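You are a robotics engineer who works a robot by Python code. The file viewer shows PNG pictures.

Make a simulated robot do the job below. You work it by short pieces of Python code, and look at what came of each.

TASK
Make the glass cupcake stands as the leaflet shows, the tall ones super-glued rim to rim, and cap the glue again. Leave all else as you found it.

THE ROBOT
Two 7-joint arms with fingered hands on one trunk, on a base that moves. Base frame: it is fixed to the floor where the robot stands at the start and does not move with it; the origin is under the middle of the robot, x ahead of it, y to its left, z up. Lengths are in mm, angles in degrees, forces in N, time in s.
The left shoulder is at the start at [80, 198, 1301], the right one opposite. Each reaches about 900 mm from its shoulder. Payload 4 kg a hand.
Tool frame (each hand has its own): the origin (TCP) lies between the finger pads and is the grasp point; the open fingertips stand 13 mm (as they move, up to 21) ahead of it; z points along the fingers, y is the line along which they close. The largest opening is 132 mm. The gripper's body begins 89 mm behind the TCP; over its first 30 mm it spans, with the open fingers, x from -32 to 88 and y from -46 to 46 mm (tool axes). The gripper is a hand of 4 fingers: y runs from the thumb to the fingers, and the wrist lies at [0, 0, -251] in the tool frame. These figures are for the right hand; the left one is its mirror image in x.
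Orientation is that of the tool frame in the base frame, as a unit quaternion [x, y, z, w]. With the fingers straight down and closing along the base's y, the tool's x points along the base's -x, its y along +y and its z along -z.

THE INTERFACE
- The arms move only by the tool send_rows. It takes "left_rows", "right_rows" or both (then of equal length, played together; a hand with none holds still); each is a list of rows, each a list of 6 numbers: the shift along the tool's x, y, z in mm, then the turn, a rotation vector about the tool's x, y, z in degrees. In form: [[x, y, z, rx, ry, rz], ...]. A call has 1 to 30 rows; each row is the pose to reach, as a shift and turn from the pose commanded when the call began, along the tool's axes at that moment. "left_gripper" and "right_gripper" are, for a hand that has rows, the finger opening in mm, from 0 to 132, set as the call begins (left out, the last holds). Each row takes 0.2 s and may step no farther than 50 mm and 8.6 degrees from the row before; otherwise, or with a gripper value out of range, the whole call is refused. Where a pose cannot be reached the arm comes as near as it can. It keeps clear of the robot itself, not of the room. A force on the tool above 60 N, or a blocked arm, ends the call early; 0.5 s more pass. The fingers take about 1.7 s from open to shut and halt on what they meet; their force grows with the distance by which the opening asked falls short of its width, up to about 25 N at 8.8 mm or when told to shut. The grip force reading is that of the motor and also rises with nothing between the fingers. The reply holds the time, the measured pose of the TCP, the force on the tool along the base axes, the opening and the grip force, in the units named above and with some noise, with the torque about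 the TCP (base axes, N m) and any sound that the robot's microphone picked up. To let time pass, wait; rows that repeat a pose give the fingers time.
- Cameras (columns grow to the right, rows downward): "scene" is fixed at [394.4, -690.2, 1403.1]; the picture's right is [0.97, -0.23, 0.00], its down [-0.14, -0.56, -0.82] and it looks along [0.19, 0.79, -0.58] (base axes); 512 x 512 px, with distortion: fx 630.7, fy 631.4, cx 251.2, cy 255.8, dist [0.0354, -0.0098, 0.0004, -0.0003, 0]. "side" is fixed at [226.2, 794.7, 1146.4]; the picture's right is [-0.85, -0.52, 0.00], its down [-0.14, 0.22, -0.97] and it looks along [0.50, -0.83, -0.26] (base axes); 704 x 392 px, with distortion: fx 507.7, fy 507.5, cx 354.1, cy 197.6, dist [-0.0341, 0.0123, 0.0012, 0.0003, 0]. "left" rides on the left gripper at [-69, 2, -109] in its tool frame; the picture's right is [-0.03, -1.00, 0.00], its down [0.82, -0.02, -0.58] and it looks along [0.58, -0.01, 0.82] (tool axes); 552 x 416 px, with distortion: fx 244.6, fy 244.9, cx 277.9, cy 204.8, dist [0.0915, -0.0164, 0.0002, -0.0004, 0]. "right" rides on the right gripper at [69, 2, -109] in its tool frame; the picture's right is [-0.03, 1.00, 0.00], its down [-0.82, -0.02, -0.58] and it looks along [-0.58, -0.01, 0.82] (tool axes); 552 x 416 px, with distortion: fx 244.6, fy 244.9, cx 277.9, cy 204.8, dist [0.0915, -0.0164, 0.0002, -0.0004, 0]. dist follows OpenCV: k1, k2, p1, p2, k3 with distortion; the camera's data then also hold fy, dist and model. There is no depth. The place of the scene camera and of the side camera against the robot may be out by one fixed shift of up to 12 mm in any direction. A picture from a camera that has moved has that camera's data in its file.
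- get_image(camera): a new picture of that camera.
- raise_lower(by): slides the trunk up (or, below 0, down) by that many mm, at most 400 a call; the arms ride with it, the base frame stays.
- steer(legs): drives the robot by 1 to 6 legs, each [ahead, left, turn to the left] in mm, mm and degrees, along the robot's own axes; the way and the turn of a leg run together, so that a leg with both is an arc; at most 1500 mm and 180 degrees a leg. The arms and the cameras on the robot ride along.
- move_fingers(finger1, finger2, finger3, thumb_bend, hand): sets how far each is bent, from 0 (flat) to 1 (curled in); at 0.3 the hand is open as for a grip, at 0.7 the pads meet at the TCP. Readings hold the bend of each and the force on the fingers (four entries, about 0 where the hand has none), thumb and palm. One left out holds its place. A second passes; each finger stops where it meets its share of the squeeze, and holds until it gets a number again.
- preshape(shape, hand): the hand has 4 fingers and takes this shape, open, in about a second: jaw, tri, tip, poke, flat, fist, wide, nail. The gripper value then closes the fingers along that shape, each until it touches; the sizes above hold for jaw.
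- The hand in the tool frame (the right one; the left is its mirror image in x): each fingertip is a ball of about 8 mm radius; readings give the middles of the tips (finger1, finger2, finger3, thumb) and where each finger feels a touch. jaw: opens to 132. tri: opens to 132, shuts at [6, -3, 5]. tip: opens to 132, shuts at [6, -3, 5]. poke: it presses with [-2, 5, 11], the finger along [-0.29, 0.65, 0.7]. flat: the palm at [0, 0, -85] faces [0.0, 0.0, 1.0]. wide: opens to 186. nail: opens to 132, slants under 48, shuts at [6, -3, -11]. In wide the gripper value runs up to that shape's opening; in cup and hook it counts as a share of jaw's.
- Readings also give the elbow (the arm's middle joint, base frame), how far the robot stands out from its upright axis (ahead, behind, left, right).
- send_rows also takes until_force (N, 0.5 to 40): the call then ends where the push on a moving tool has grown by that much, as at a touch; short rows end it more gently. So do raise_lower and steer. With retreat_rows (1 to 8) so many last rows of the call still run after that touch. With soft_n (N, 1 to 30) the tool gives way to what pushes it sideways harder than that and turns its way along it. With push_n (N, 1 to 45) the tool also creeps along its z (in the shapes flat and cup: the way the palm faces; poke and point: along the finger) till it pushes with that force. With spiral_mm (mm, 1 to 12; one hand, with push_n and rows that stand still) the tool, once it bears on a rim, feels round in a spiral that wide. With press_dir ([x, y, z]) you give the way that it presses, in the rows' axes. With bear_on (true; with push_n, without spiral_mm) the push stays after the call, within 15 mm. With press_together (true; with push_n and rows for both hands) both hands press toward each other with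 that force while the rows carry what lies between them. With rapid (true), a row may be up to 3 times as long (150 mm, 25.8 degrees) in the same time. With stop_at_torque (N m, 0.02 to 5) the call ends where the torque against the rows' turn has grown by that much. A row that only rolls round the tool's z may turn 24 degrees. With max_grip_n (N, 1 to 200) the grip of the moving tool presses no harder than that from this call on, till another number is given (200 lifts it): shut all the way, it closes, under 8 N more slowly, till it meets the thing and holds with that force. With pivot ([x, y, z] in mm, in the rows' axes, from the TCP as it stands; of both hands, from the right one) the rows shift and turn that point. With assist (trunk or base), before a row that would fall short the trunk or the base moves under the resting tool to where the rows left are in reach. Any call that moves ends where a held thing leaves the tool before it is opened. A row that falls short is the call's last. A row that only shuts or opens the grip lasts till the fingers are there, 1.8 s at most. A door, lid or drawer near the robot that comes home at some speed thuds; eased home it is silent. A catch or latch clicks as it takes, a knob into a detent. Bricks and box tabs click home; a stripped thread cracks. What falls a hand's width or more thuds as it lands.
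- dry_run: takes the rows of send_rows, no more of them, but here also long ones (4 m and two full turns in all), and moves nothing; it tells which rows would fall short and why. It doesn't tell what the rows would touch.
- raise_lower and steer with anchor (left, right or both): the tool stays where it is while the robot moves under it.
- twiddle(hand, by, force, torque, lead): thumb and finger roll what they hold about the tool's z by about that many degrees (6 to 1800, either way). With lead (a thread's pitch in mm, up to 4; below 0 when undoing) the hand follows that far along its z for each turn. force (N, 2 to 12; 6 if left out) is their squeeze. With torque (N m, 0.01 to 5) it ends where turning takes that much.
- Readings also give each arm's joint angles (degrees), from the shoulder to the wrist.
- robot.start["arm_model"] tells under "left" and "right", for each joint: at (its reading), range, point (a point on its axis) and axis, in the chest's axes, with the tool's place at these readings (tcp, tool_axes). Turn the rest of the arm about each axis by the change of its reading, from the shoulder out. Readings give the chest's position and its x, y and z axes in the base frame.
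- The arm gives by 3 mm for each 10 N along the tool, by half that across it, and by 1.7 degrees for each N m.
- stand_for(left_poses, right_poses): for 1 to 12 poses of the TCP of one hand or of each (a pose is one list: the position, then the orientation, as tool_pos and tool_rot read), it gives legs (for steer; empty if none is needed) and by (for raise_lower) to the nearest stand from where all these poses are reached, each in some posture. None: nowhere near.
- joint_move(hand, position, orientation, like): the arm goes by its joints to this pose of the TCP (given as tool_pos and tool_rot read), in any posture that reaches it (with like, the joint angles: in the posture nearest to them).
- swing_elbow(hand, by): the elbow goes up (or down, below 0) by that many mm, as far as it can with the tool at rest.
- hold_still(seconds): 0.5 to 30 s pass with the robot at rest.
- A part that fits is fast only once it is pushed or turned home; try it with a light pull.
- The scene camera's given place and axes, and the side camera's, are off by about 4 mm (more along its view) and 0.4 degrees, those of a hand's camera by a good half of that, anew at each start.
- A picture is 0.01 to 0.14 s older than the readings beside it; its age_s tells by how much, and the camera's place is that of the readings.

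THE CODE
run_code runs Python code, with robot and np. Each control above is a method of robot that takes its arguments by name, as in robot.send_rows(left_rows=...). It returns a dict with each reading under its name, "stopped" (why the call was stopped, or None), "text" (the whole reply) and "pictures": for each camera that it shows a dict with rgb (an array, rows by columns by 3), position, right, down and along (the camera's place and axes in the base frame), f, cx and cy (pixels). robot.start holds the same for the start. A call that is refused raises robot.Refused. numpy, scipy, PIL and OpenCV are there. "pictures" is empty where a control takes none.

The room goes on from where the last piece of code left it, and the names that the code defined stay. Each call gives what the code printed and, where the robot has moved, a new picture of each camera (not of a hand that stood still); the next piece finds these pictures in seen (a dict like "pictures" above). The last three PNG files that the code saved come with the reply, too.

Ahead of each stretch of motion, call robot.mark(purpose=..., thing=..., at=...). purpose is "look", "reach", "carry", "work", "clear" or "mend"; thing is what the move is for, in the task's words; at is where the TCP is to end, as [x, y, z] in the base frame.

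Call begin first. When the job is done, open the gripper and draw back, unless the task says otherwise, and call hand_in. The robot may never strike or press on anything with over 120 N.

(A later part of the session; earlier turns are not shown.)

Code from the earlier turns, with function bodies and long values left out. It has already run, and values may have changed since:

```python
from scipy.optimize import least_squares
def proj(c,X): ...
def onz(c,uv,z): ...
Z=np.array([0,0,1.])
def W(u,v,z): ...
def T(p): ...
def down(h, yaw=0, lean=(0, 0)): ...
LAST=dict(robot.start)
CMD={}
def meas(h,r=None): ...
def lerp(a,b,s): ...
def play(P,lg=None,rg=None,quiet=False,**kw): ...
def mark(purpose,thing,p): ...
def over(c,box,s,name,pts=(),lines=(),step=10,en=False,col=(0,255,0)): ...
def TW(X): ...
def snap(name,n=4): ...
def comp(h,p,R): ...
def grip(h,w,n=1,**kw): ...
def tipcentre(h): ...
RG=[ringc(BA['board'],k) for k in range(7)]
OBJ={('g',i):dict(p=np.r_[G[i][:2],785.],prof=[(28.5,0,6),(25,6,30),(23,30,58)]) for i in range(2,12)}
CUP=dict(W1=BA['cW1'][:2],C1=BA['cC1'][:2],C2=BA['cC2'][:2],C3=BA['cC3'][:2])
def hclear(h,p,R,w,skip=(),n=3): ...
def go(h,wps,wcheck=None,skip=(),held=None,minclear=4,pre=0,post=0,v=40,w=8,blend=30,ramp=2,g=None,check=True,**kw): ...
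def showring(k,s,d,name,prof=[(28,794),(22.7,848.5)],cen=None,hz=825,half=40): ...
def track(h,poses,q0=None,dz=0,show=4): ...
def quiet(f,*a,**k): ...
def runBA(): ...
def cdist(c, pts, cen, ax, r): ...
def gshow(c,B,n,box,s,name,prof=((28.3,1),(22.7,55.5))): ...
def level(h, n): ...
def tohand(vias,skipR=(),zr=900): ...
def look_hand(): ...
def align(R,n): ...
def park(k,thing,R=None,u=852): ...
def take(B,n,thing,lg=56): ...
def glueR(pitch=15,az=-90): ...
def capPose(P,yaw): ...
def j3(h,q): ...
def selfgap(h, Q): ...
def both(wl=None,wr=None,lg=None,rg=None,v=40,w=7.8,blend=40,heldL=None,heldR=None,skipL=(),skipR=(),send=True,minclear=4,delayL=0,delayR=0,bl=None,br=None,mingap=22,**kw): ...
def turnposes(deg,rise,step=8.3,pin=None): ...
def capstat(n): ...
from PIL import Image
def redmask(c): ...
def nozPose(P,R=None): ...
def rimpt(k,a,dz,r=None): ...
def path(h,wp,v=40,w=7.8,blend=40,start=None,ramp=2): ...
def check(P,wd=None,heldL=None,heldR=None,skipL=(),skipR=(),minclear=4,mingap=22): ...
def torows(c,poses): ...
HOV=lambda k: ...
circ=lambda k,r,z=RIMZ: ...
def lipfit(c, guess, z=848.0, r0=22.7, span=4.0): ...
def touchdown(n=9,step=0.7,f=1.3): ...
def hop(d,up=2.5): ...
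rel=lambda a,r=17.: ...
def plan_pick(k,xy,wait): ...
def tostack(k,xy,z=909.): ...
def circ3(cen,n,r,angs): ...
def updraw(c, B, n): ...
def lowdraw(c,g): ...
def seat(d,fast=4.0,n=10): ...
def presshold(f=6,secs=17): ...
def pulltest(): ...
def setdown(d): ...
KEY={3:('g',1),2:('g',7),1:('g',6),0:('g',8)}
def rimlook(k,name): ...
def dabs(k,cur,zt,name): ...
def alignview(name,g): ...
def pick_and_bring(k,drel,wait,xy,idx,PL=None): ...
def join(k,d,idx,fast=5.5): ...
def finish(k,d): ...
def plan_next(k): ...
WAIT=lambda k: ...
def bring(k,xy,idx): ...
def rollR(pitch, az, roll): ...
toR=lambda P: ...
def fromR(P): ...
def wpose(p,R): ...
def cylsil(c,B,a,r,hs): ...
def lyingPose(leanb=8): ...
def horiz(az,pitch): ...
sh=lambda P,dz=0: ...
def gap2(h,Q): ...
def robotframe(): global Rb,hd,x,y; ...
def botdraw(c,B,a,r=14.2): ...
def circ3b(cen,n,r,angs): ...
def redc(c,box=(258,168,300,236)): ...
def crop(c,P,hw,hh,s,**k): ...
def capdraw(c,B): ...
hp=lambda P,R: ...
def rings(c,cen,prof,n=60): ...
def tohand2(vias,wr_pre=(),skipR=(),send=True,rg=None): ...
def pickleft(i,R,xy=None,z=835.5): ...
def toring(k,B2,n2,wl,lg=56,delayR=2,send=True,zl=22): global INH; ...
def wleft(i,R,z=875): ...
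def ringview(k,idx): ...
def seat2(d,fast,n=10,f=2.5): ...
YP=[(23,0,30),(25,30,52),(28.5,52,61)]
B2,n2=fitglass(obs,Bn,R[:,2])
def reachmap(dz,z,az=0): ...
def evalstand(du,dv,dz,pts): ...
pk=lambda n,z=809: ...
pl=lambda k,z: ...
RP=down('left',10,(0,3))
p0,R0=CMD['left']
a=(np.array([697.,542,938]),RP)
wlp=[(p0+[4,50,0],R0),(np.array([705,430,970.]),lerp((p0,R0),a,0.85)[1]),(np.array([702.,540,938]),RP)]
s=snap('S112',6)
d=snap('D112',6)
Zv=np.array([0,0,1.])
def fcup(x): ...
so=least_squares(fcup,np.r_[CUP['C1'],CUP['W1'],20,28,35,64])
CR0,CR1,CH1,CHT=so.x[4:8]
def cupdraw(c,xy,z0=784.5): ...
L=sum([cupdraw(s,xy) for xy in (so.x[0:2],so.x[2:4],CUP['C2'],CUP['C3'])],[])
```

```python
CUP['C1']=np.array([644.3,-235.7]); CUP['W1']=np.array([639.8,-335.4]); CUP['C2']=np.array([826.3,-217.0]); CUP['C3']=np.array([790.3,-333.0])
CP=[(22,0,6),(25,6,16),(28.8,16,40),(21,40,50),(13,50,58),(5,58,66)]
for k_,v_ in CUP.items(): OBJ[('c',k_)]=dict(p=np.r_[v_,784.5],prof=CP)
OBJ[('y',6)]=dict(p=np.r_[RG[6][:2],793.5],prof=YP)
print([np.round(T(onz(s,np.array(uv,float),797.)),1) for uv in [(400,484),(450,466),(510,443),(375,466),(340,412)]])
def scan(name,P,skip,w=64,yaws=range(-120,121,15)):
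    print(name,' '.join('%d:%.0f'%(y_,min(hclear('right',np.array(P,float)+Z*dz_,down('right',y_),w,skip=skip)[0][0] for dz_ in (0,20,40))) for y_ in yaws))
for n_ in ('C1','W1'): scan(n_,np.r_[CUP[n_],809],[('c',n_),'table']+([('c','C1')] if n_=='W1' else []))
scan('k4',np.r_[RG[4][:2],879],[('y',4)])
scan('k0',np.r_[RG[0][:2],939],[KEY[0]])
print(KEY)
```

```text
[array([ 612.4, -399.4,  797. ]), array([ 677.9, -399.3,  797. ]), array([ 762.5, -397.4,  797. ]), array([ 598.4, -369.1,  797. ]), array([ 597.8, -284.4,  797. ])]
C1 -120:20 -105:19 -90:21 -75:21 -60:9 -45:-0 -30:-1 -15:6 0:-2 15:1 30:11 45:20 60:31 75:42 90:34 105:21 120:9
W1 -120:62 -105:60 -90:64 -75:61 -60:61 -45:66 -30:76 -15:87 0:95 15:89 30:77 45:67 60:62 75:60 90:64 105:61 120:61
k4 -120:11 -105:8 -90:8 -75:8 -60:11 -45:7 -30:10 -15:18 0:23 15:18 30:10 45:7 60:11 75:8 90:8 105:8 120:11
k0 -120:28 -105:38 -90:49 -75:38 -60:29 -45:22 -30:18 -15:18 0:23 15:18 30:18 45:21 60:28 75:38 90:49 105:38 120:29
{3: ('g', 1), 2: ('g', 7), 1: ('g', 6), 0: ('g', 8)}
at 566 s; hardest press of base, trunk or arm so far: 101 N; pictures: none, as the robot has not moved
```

```python
mark('clear','yellow glass',(673,0,915))
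grip('right',64)
p0,R0=CMD['right']; Rc1=down('right',50)
mark('reach','chocolate cupcake',np.r_[CUP['C1'],809])
wps=[(p0+Z*75,R0),comp('right',np.r_[CUP['C1']+[0,8],920],Rc1),comp('right',np.r_[CUP['C1'],862],Rc1)]
P={'right':path('right',wps,blend=35)}
ok,_=check(P,minclear=5,skipR=[('y',6)]); print(gap2('right',quiet(track,'right',P['right'])).min()); assert ok
play(P)
r=snap('R113',3)
L=sum([cupdraw(r,CUP[k_]) for k_ in ('C1','C2','C3','W4','W2','W3','W1')],[])
Image.fromarray(over(r,(0,0,552,416),3,None,lines=L,step=50,en=0.8)).save('a.png')
showring(6,snap('S113',2),snap('D113',2),'b.png',prof=[(22.7,798.5),(28.3,853)])
```

```text
t 567.2 stopped: None []
  right pos [673.7   8.4 842. ] err [-1.6  1.7 -0.6] rot err 0.11 F [-0.3  0.6  0.3] w 64.4 gf 0.0 ff [0.0, 0.0, 0.0, 0.0, 0.0, 0.1] 
     q [-0.7, -16.5, 42.3, 73.4, 43.0, -121.6, -47.1] elbow [ 361.2   -4.7 1081.8]
   tips [[17.9, 40.2, 4.8], [-18.4, 39.6, 5.8], [-18.0, -39.7, 4.8], [18.0, -40.4, 4.9]]
right 12 rows [(9.3, ('y', 5)), (22.6, ('c', 'C1')), (26.0, ('b', 0))] column gap 49 end q [  35.   -0.   28.   76.   47. -130. -128.]
hand to hand min 398.0 at row 1 end 638.0
['every row is in reach']
46.91613939415316
t 570.6 stopped: None []
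  right pos [ 644.3 -235.7  862.6] err [-1.5  1.7  0. ] rot err 0.19 F [ 0.9 -0.1  0.6] w 64.2 gf 0.0 ff [0.1, 0.0, 0.1, 0.1, 0.1, 0.0] 
     q [34.7, -2.1, 29.9, 75.7, 47.3, -130.2, -127.3] elbow [ 391.5  -60.7 1080.8]
at 571 s; hardest press of base, trunk or arm so far: 101 N; pictures: scene, right, side, a.png, b.png
```

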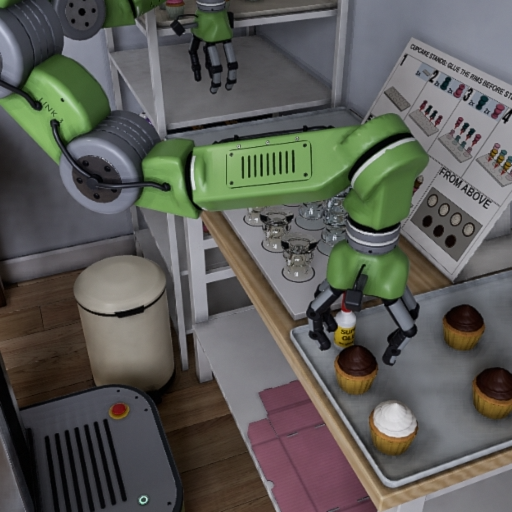

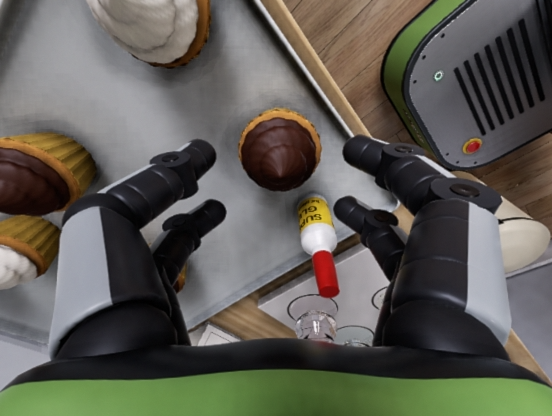

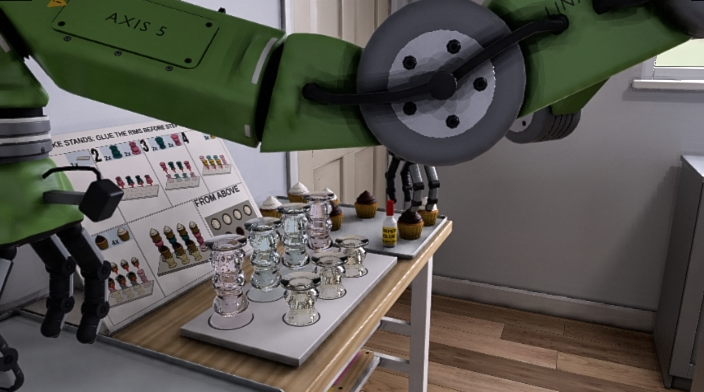

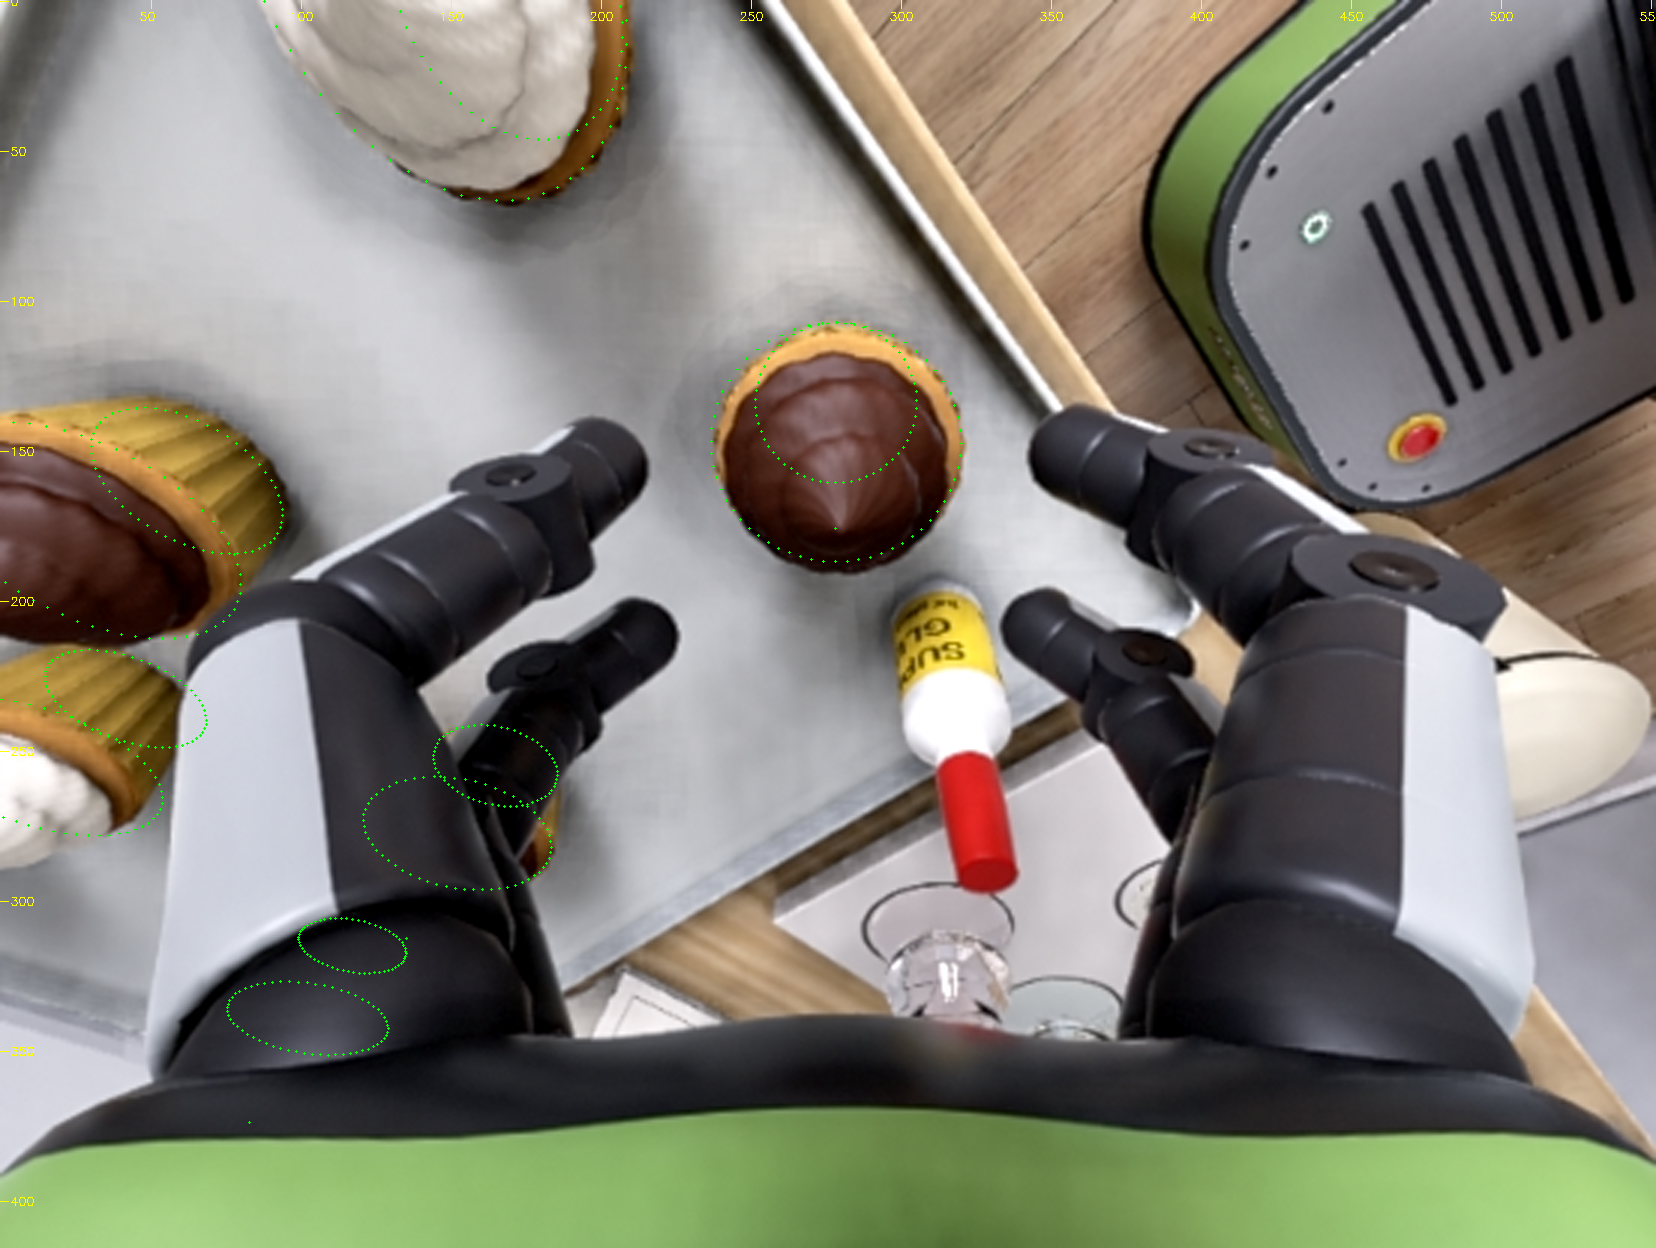

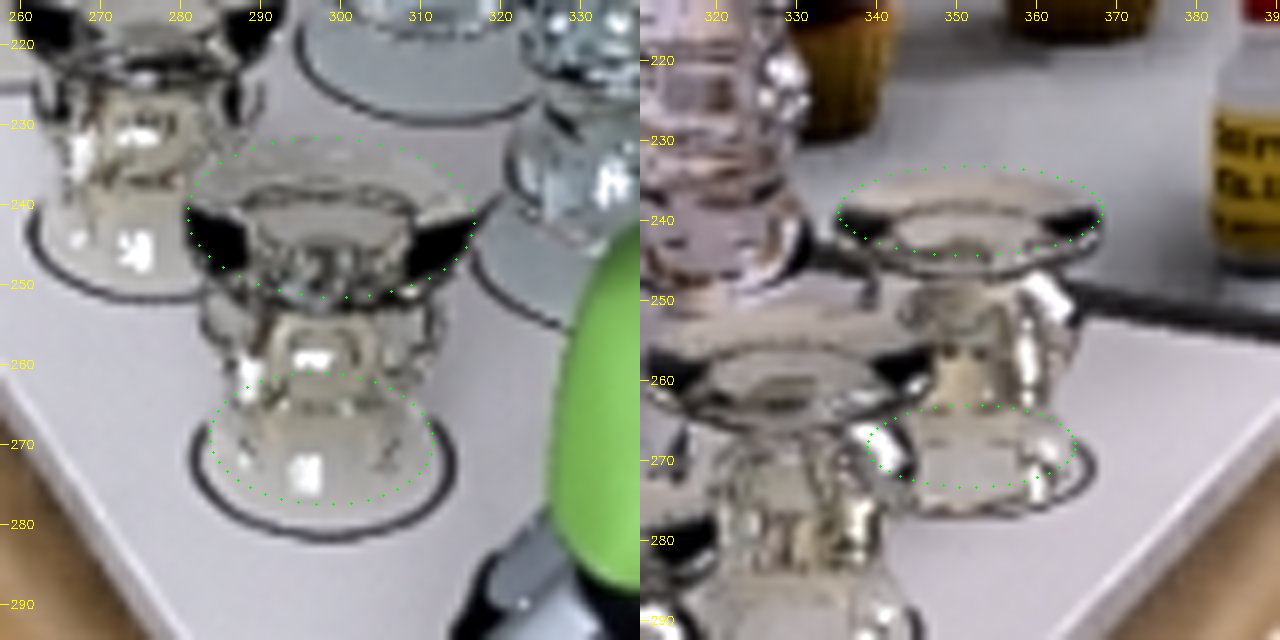

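```python
go('right',[comp('right',np.r_[CUP['C1']+[0.5,-0.2],809],Rc1)],v=16,skip=[('c','C1'),'table'],quiet=True)
grip('right',20,max_grip_n=3.5); print(tipcentre('right'),LAST['right_touch'])
r=snap('R114',2); s=snap('S114',2)
Image.fromarray(np.hstack([over(r,(180,90,380,290),4,None,lines=cupdraw(r,CUP['C1']),en=0.8),crop(s,np.r_[CUP['C1'],825],50,50,8,lines=cupdraw(s,CUP['C1']))])).save('a.png')
```

```text
6 rows; clearance [(22.4, ('c', 'W1')), (26.7, ('b', 0)), (83.4, ('c', 'C3'))] | every row is in reach
t 573.6 stopped: None []
  right pos [ 645.1 -236.   809.4] err [-1.2  1.5  0.4] rot err 0.44 F [-0.5  0.4 -0.5] w 37.6 gf 3.6 ff [2.0, 2.9, 2.0, 0.0, 2.8, 0.1] 
     q [34.8, 1.4, 22.1, 71.5, 39.2, -116.6, -135.5] elbow [ 390.9  -60.6 1071.8]
   tips [[17.9, 25.8, 4.4], [-18.1, 25.8, 5.4], [-18.0, -25.2, 5.1], [19.3, -26.1, 4.9]]
[ 0.6 -0.2 31.6] [[15.1, 21.5, 3.1], [-15.9, 19.5, 3.3], [-15.0, -21.5, 3.4], [15.9, -21.1, 4.0]]
at 574 s; hardest press of base, trunk or arm so far: 101 N; pictures: scene, right, side, a.png
```

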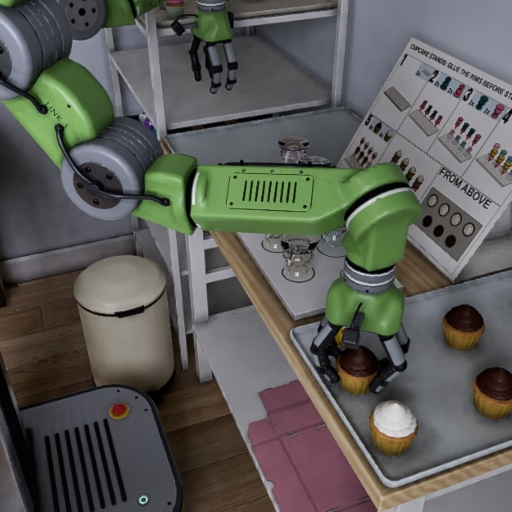

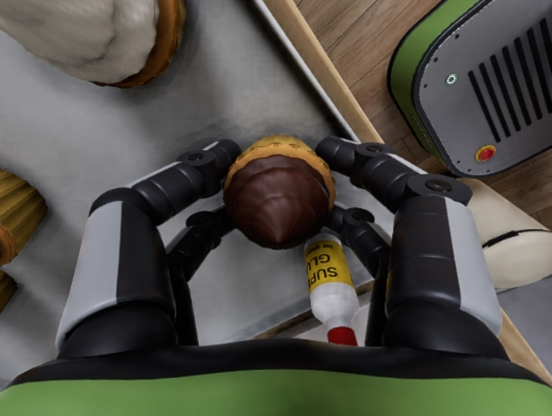

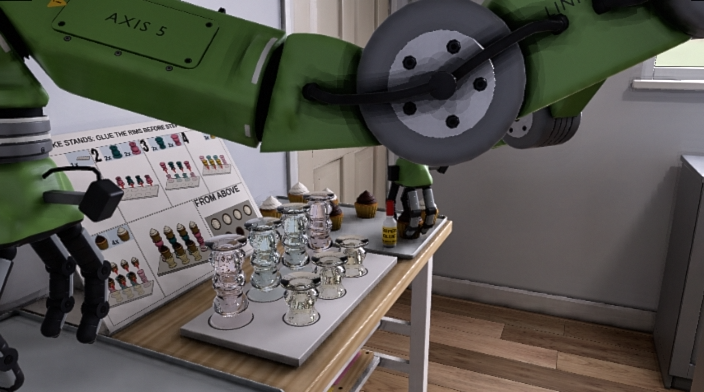

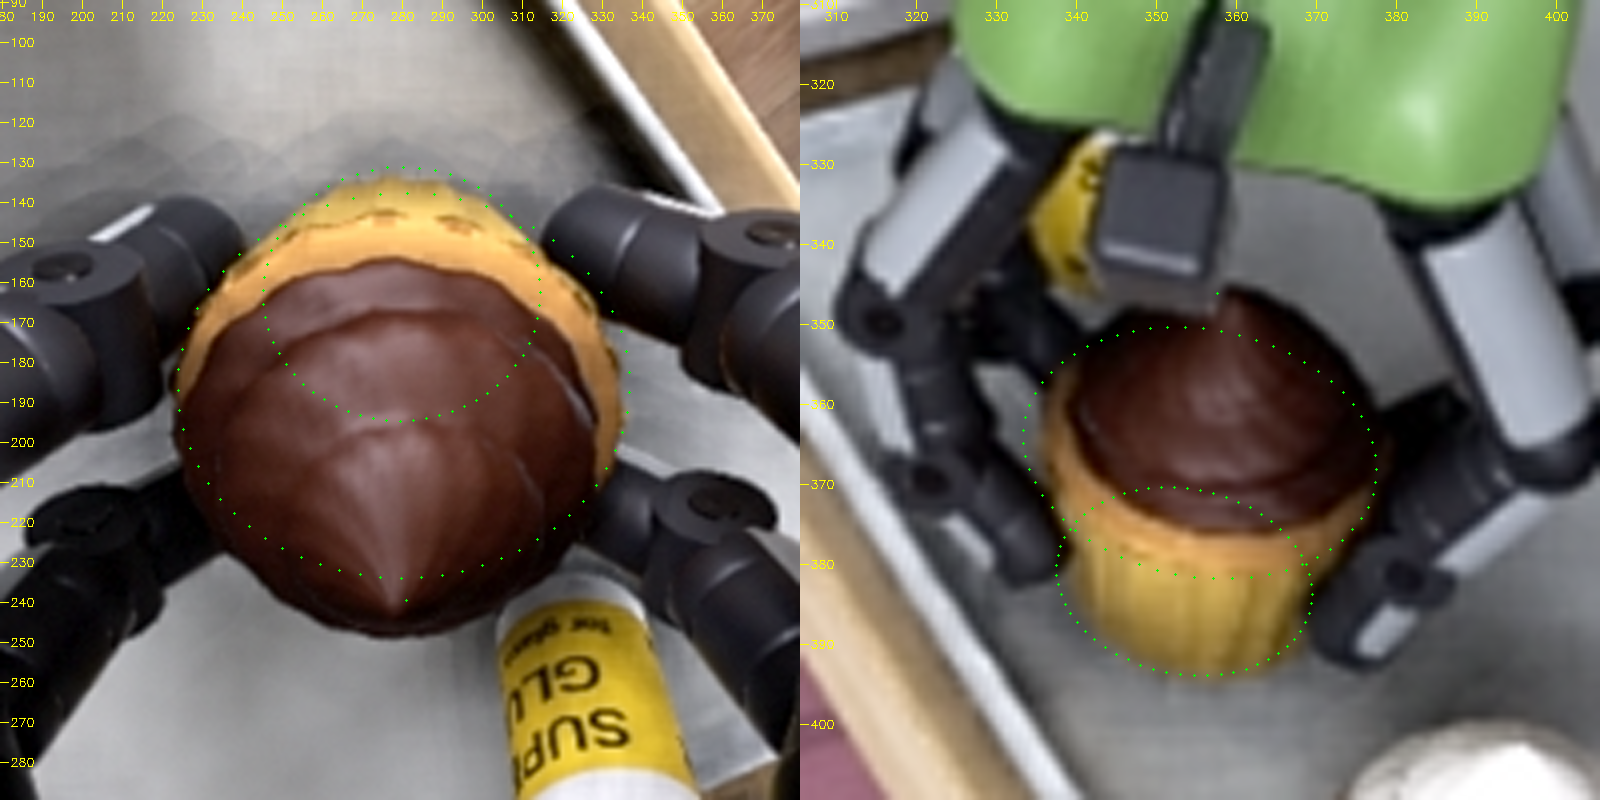

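```python
HELDC=np.array([[0,0,-5,28.5],[0,0,-22,17]]+[[15*np.cos(a_),15*np.sin(a_),18.5,6.5] for a_ in np.arange(8)*np.pi/4]+[[0,0,18.5,6.5]],float)
TOP={k:(854.0 if k>3 else 914.3) for k in range(7)}
def carrycup(name,k,yaw,zt,vias=(),zl=9,send=True,zb=784.5,v=38):
    global CH
    p,R=meas('right'); CH=p[2]-zb; p0,R0=CMD['right']; Rk=down('right',yaw)
    OBJ.pop(('c',name),None)
    a=comp('right',np.r_[RG[k][:2],TOP[k]+CH+zl],Rk)
    wps=[(np.r_[p0[:2],zt],R0)]+[(np.array(x,float),lerp((p0,R0),a,f)[1]) for x,f in vias]+[(np.r_[a[0][:2],max(zt,a[0][2]+22)],a[1]),a]
    P={'right':path('right',wps,blend=38,v=v)}
    ok,dm=check(P,heldR=HELDC,minclear=4,skipR=['table']); g=gap2('right',quiet(track,'right',P['right'])).min(); print('gap2',g)
    if not send: return P
    assert ok and g>22
    mark('carry',('chocolate' if name[0]=='C' else 'white')+' cupcake',np.r_[RG[k][:2],TOP[k]+CH])
    play(P); print(tipcentre('right'),LAST['right_touch'])
def cupview(k,idx):
    r=snap('R%d'%idx,2); s=snap('S%d'%idx,2); d=snap('D%d'%idx,2)
    p,R=meas('right'); b=p+R[:,2]*CH; print('cup bottom',b,'stand',RG[k][:2],TOP[k])
    gl=lambda c:cupdraw(c,b[:2],b[2])+rings(c,RG[k],[(28.3,TOP[k]-1)],40)
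    Image.fromarray(np.hstack([over(r,(210,95,350,255),4,None,lines=gl(r),en=0.8),crop(s,(*RG[k][:2],TOP[k]+15),28,32,10,lines=gl(s)),crop(d,(*RG[k][:2],TOP[k]+15),28,32,10,lines=gl(d))])).save('a.png')
    return b
carrycup('C1',4,10,928)
b=cupview(4,115)
```

```text
right 17 rows [(7.9, ('y', 4)), (23.0, ('b', 0)), (25.7, ('g', 6))] column gap 37 end q [ -27.  -12.   55.   59.   45. -127.  -27.]
hand to hand min 212.0 at row 15 end 214.0
['every row is in reach']
gap2 39.14589566687525
t 578.0 stopped: None []
  right pos [672.8 189.6 886.8] err [ 1.2  5.  -0.7] rot err 0.34 F [ 0.1 -0.  -1.2] w 37.5 gf 3.6 ff [1.7, 2.6, 1.6, 0.1, 2.7, 0.0] 
     q [-27.5, -11.7, 54.5, 59.0, 45.2, -127.6, -26.8] elbow [ 398.6   46.5 1110.7]
[ 0.6 -0.2 31.6] [[15.1, 21.2, 2.7], [-15.3, 19.9, 3.8], [-15.3, -20.7, 2.1], [15.6, -20.9, 3.8]]
cup bottom [672.8 189.4 861.9] stand [670.3 186.1] 854.0
at 578 s; hardest press of base, trunk or arm so far: 101 N; pictures: scene, right, side, a.png
```

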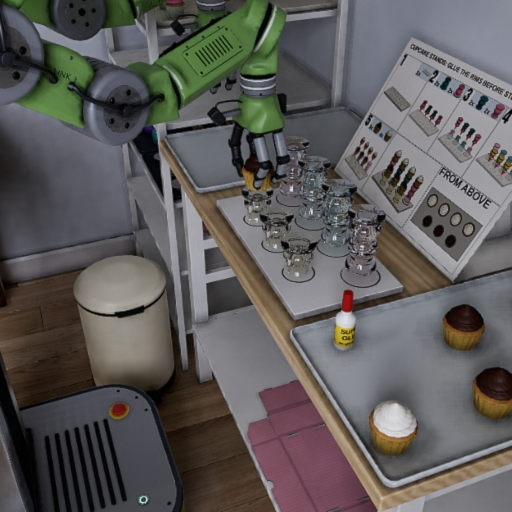

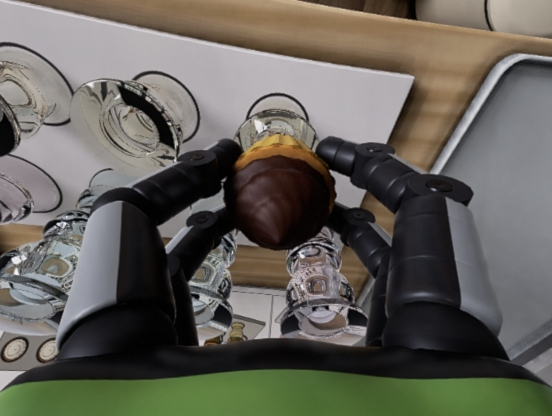

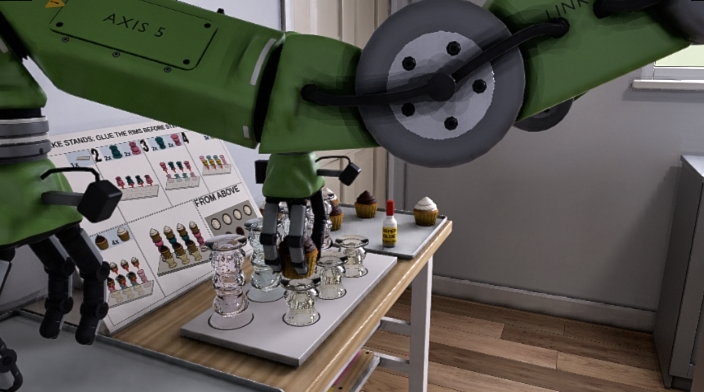

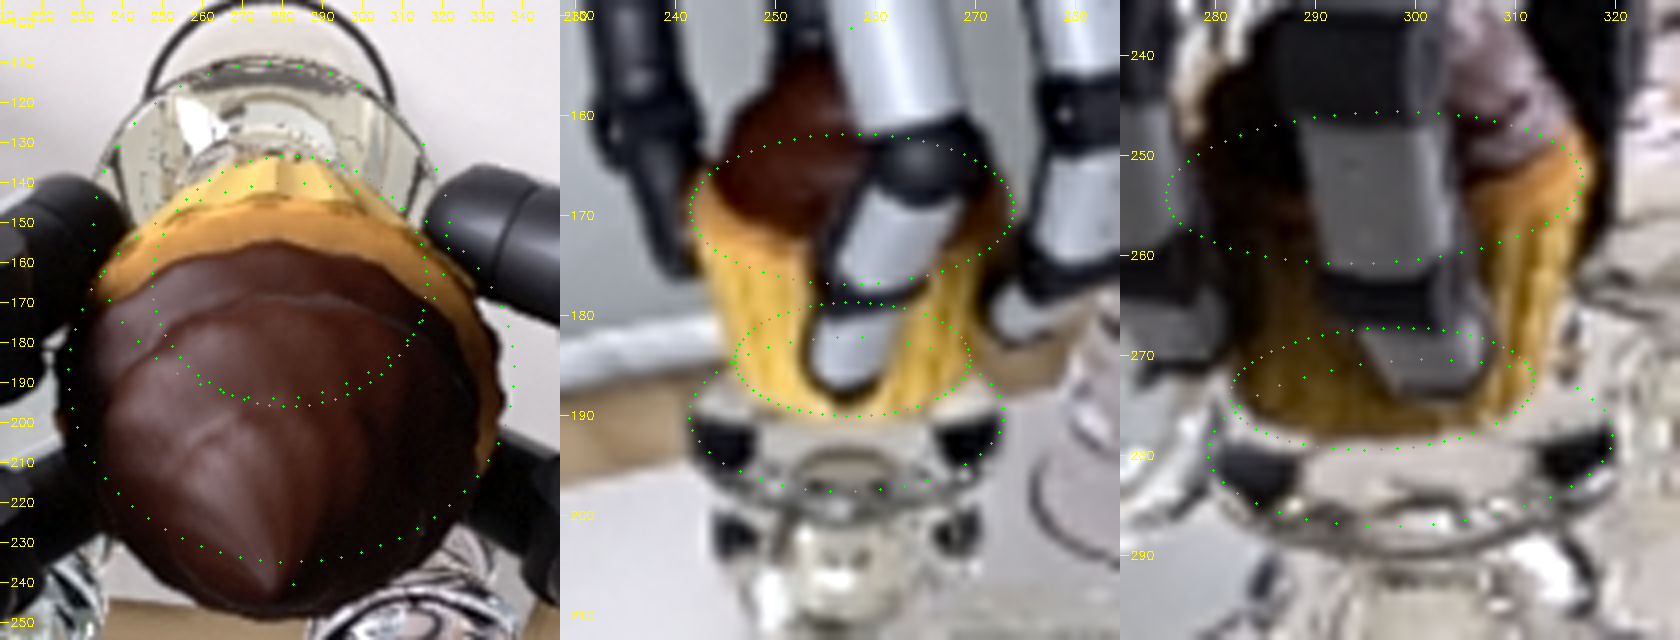

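```python
def setcup(d,h,f=1.8,over_=4.0):
    p,R=CMD['right']; d=np.r_[d,0.]; fast=h-2.5; n=int(np.ceil((2.5+over_)/1.1))
    poses=[(p+d*0.6-Z*fast*0.45,R),(p+d-Z*fast,R)]+[(p+d-Z*(fast+1.1*(i+1)),R) for i in range(n)]
    r=play({'right':poses},until_force=f); print(tipcentre('right')); return r
setcup((-2.3,-2.4),7.9)
b=cupview(4,116)
```

```text
t 579.9 stopped: None []
  right pos [668.  184.9 876.8] err [-1.3  2.7  1.3] rot err 0.34 F [0.1 0.7 0.4] w 37.6 gf 3.3 ff [1.8, 2.6, 1.8, 0.0, 2.6, 0.1] 
     q [-27.2, -12.3, 53.3, 59.7, 44.0, -125.6, -28.3] elbow [ 393.8   42.3 1108.9]
[ 0.6 -0.2 31.6]
cup bottom [668.  184.7 851.9] stand [670.3 186.1] 854.0
at 580 s; hardest press of base, trunk or arm so far: 101 N; pictures: scene, right, side, a.png
```

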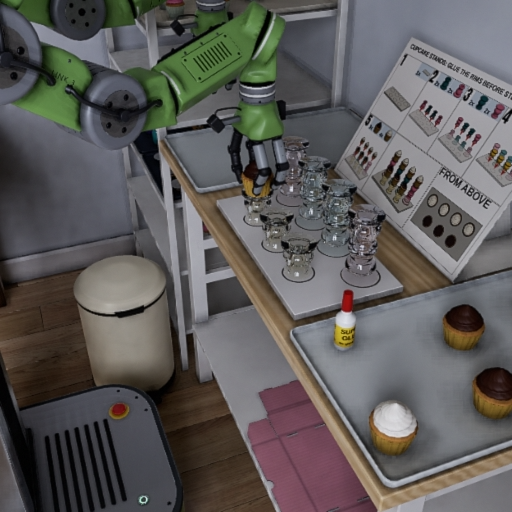

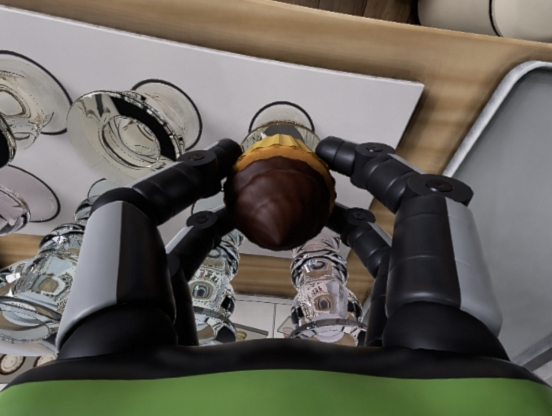

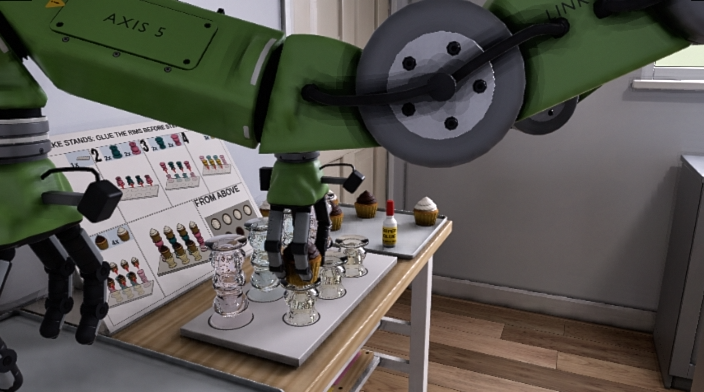

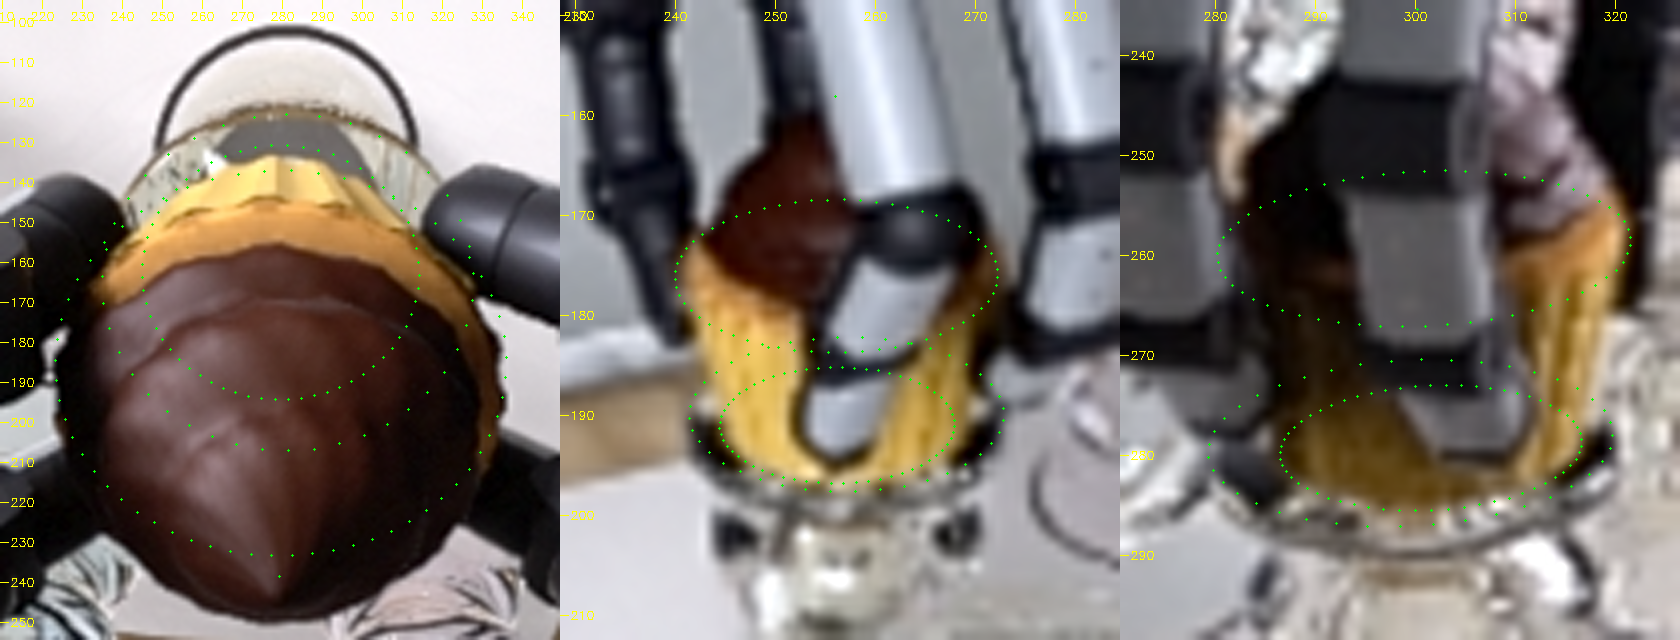

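```python
p,R=CMD['right']
play({'right':[(p-Z*1.0*(i+1),R) for i in range(4)]},until_force=1.5); print(tipcentre('right'))
b=cupview(4,117)
```

```text
t 580.8 stopped: stopped in row 2 (right hand): the force on the tool changed by as much as was asked; the commanded pose now lies on the row's line, as far along as the tool got []
  right pos [668.4 184.4 876.3] err [0. 0. 0.] rot err 0.00 F [-0.5 -0.3 -1.7] w 37.6 gf 3.4 ff [1.9, 2.6, 2.0, 0.0, 2.8, 0.2] 
     q [-27.1, -12.3, 53.2, 59.7, 44.0, -125.6, -28.4] elbow [ 395.5   44.1 1108.3]
[ 0.6 -0.2 31.6]
cup bottom [668.4 184.2 851.4] stand [670.3 186.1] 854.0
at 581 s; hardest press of base, trunk or arm so far: 101 N; pictures: scene, side, a.png
```

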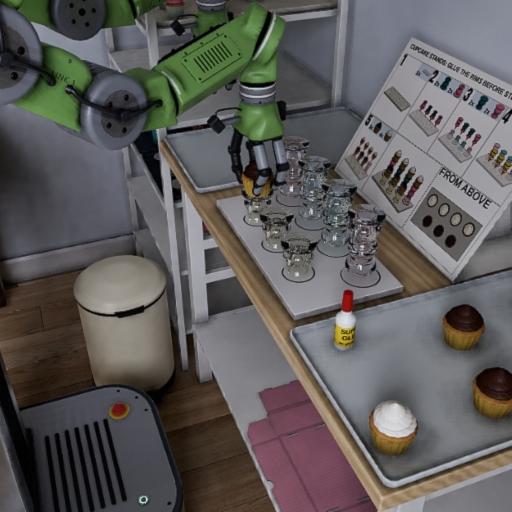

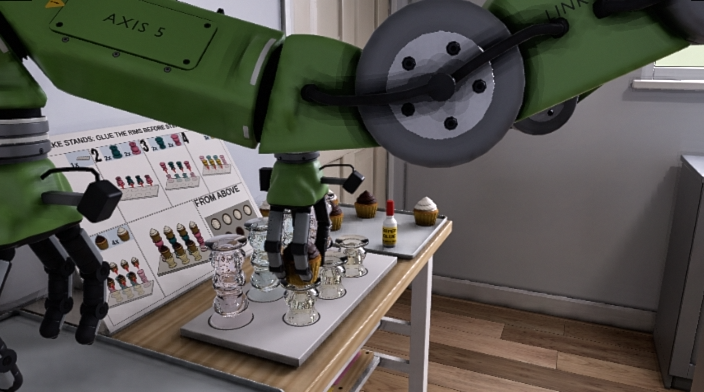

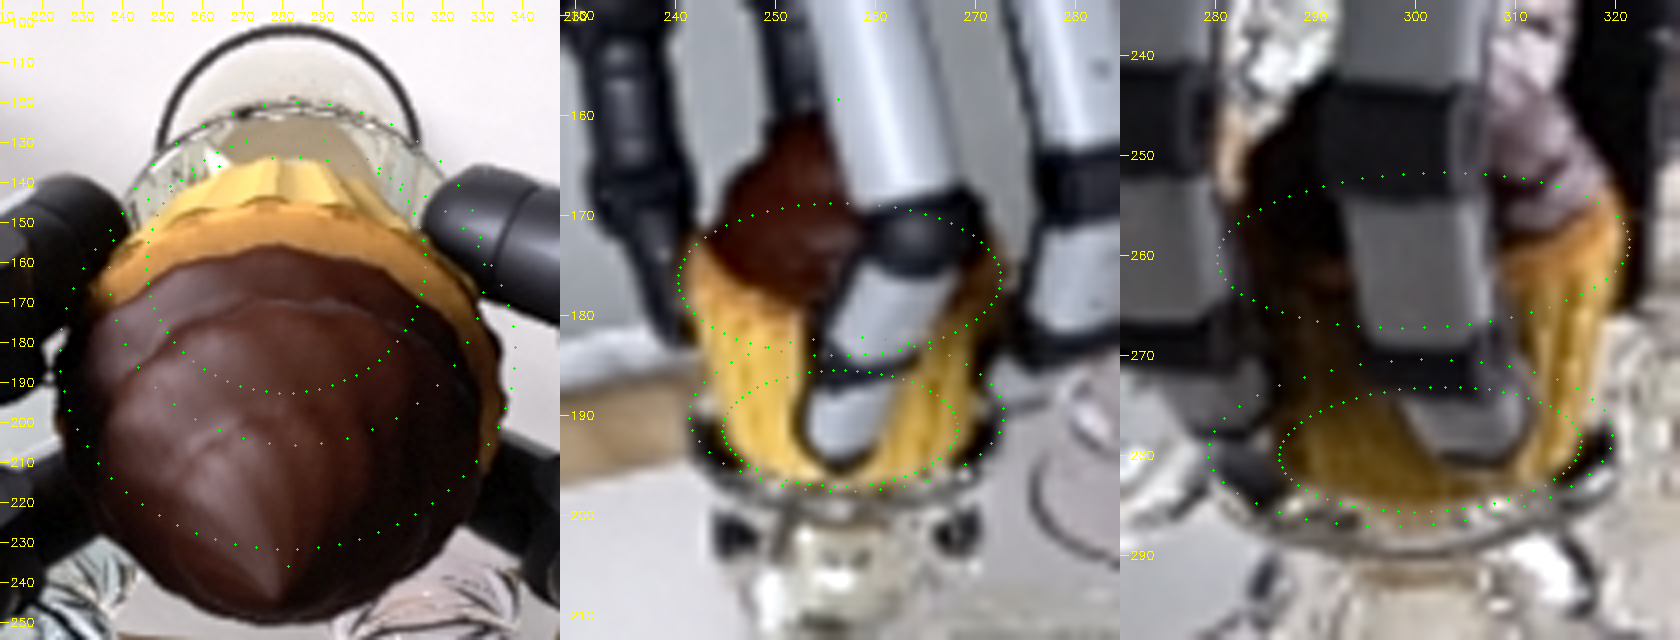

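```python
def release(name,k,w=64):
    mark('clear',('chocolate' if name[0]=='C' else 'white')+' cupcake',np.r_[RG[k][:2],TOP[k]+95])
    p,R=meas('right'); grip('right',w)
    OBJ[('on',k)]=dict(p=np.r_[p[:2],TOP[k]-1],prof=CP)
def reachcup(name,yaw,zt,k,vias=(),R=None,send=True,zh=864):
    p0,R0=CMD['right']; Rc=down('right',yaw) if R is None else R
    a=comp('right',np.r_[CUP[name],809]-Rc[:,2]*(zh-809),Rc)
    wps=[(np.r_[p0[:2],zt],R0)]+[(np.array(x,float),lerp((p0,R0),a,f)[1]) for x,f in vias]+[(a[0]+Z*max(35,min(zt,925)-zh),a[1]),a]
    P={'right':path('right',wps,blend=35)}
    ok,dm=check(P,minclear=3); g=gap2('right',quiet(track,'right',P['right'])).min(); print('gap2',g)
    if not send: return P
    assert ok and g>22
    mark('reach',('chocolate' if name[0]=='C' else 'white')+' cupcake',np.r_[CUP[name],809])
    play(P); return Rc
def hoverview(name,idx,others=()):
    r=snap('R%d'%idx,3)
    L=sum([cupdraw(r,CUP[k_]) for k_ in (name,)+tuple(others)],[])
    Image.fromarray(over(r,(0,0,552,416),3,None,lines=L,step=50,en=0.8)).save('a.png'); return r
release('C1',4)
Rc=reachcup('W1',0,950,4,vias=[((668,60,950),0.3)])
r=hoverview('W1',118,('C2','C3','W4','W2','W3'))
showring(4,snap('S118',2),snap('D118',2),'b.png',prof=[(28.3,853),(21,853),(28.6,883.5)],hz=860)
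```

```text
t 582.1 stopped: None []
  right pos [668.3 184.5 876.7] err [-0.1  0.1  0.4] rot err 0.11 F [-0.6  0.2 -0.1] w 62.9 gf 0.0 ff [0.0, 0.0, 0.0, 0.1, 0.0, 0.1] 
     q [-27.1, -12.3, 53.3, 59.7, 44.0, -125.6, -28.4] elbow [ 395.5   44.1 1108.3]
   tips [[18.3, 38.6, 4.6], [-18.4, 39.2, 4.9], [-18.5, -39.6, 5.1], [18.7, -39.6, 4.7]]
right 18 rows [(6.0, ('on', 4)), (23.8, ('y', 4)), (24.3, ('c', 'W1'))] column gap 32 end q [  45.    9.   32.   57.   42. -122.  -93.]
hand to hand min 211.0 at row 1 end 736.0
['every row is in reach']
gap2 32.807339957796856
t 586.8 stopped: None []
  right pos [ 640.5 -338.3  864.1] err [ 0.7 -2.8  0.5] rot err 0.25 F [-0.1 -1.  -0.1] w 63.1 gf 0.1 ff [0.0, 0.0, 0.0, 0.0, 0.0, 0.0] 
     q [45.2, 8.4, 35.0, 54.6, 41.8, -121.6, -93.1] elbow [ 422.7 -121.1 1110. ]
Traceback (most recent call last):
  File "code206", line 16, in hoverview
    r=snap('R%d'%idx,3)
  File "code18", line 5, in snap
    return camof(name)
  File "code16", line 27, in camof
    c=corr(PICS[n],B[k],B['common'] if k in('scene','side') else 0)
  File "code16", line 4, in corr
    q=dict(c); R=Rc(c); Rn=Rot.from_rotvec(np.radians(d6[3:])).as_matrix()@R
                 ~~^^^
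TypeError: 'numpy.ndarray' object is not callable
at 587 s; hardest press of base, trunk or arm so far: 101 N; pictures: scene, right, side
```

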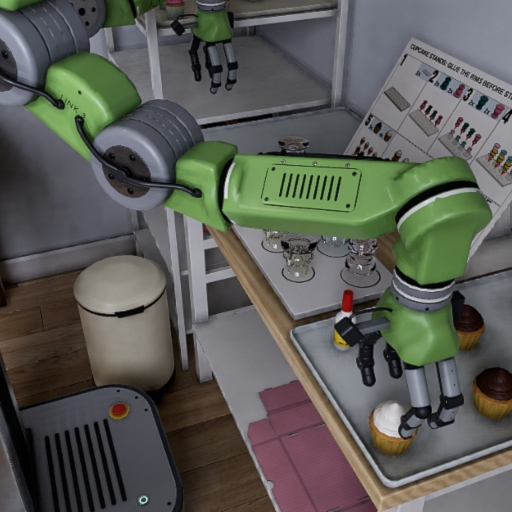

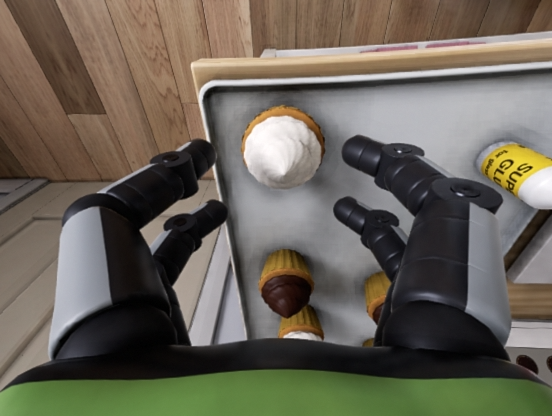

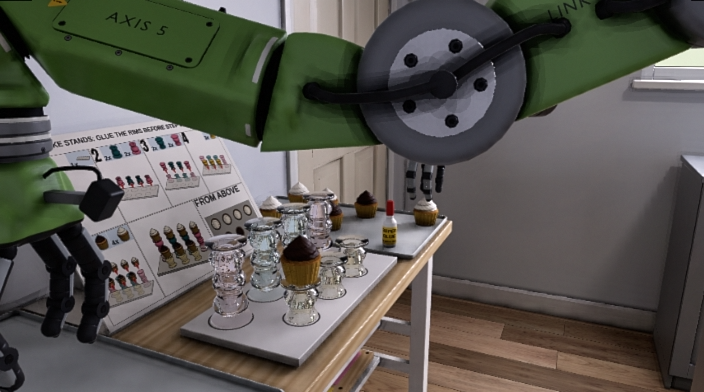

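```python
RCUP=Rc
def Rc(c): return np.array([c['right'],c['down'],c['along']],float)
r=hoverview('W1',118,('C2','C3','W4','W2','W3'))
showring(4,snap('S118',2),snap('D118',2),'b.png',prof=[(28.3,853),(21,853),(28.6,883.5)],hz=860)
```

```text
at 587 s; hardest press of base, trunk or arm so far: 101 N; pictures: a.png, b.png
```

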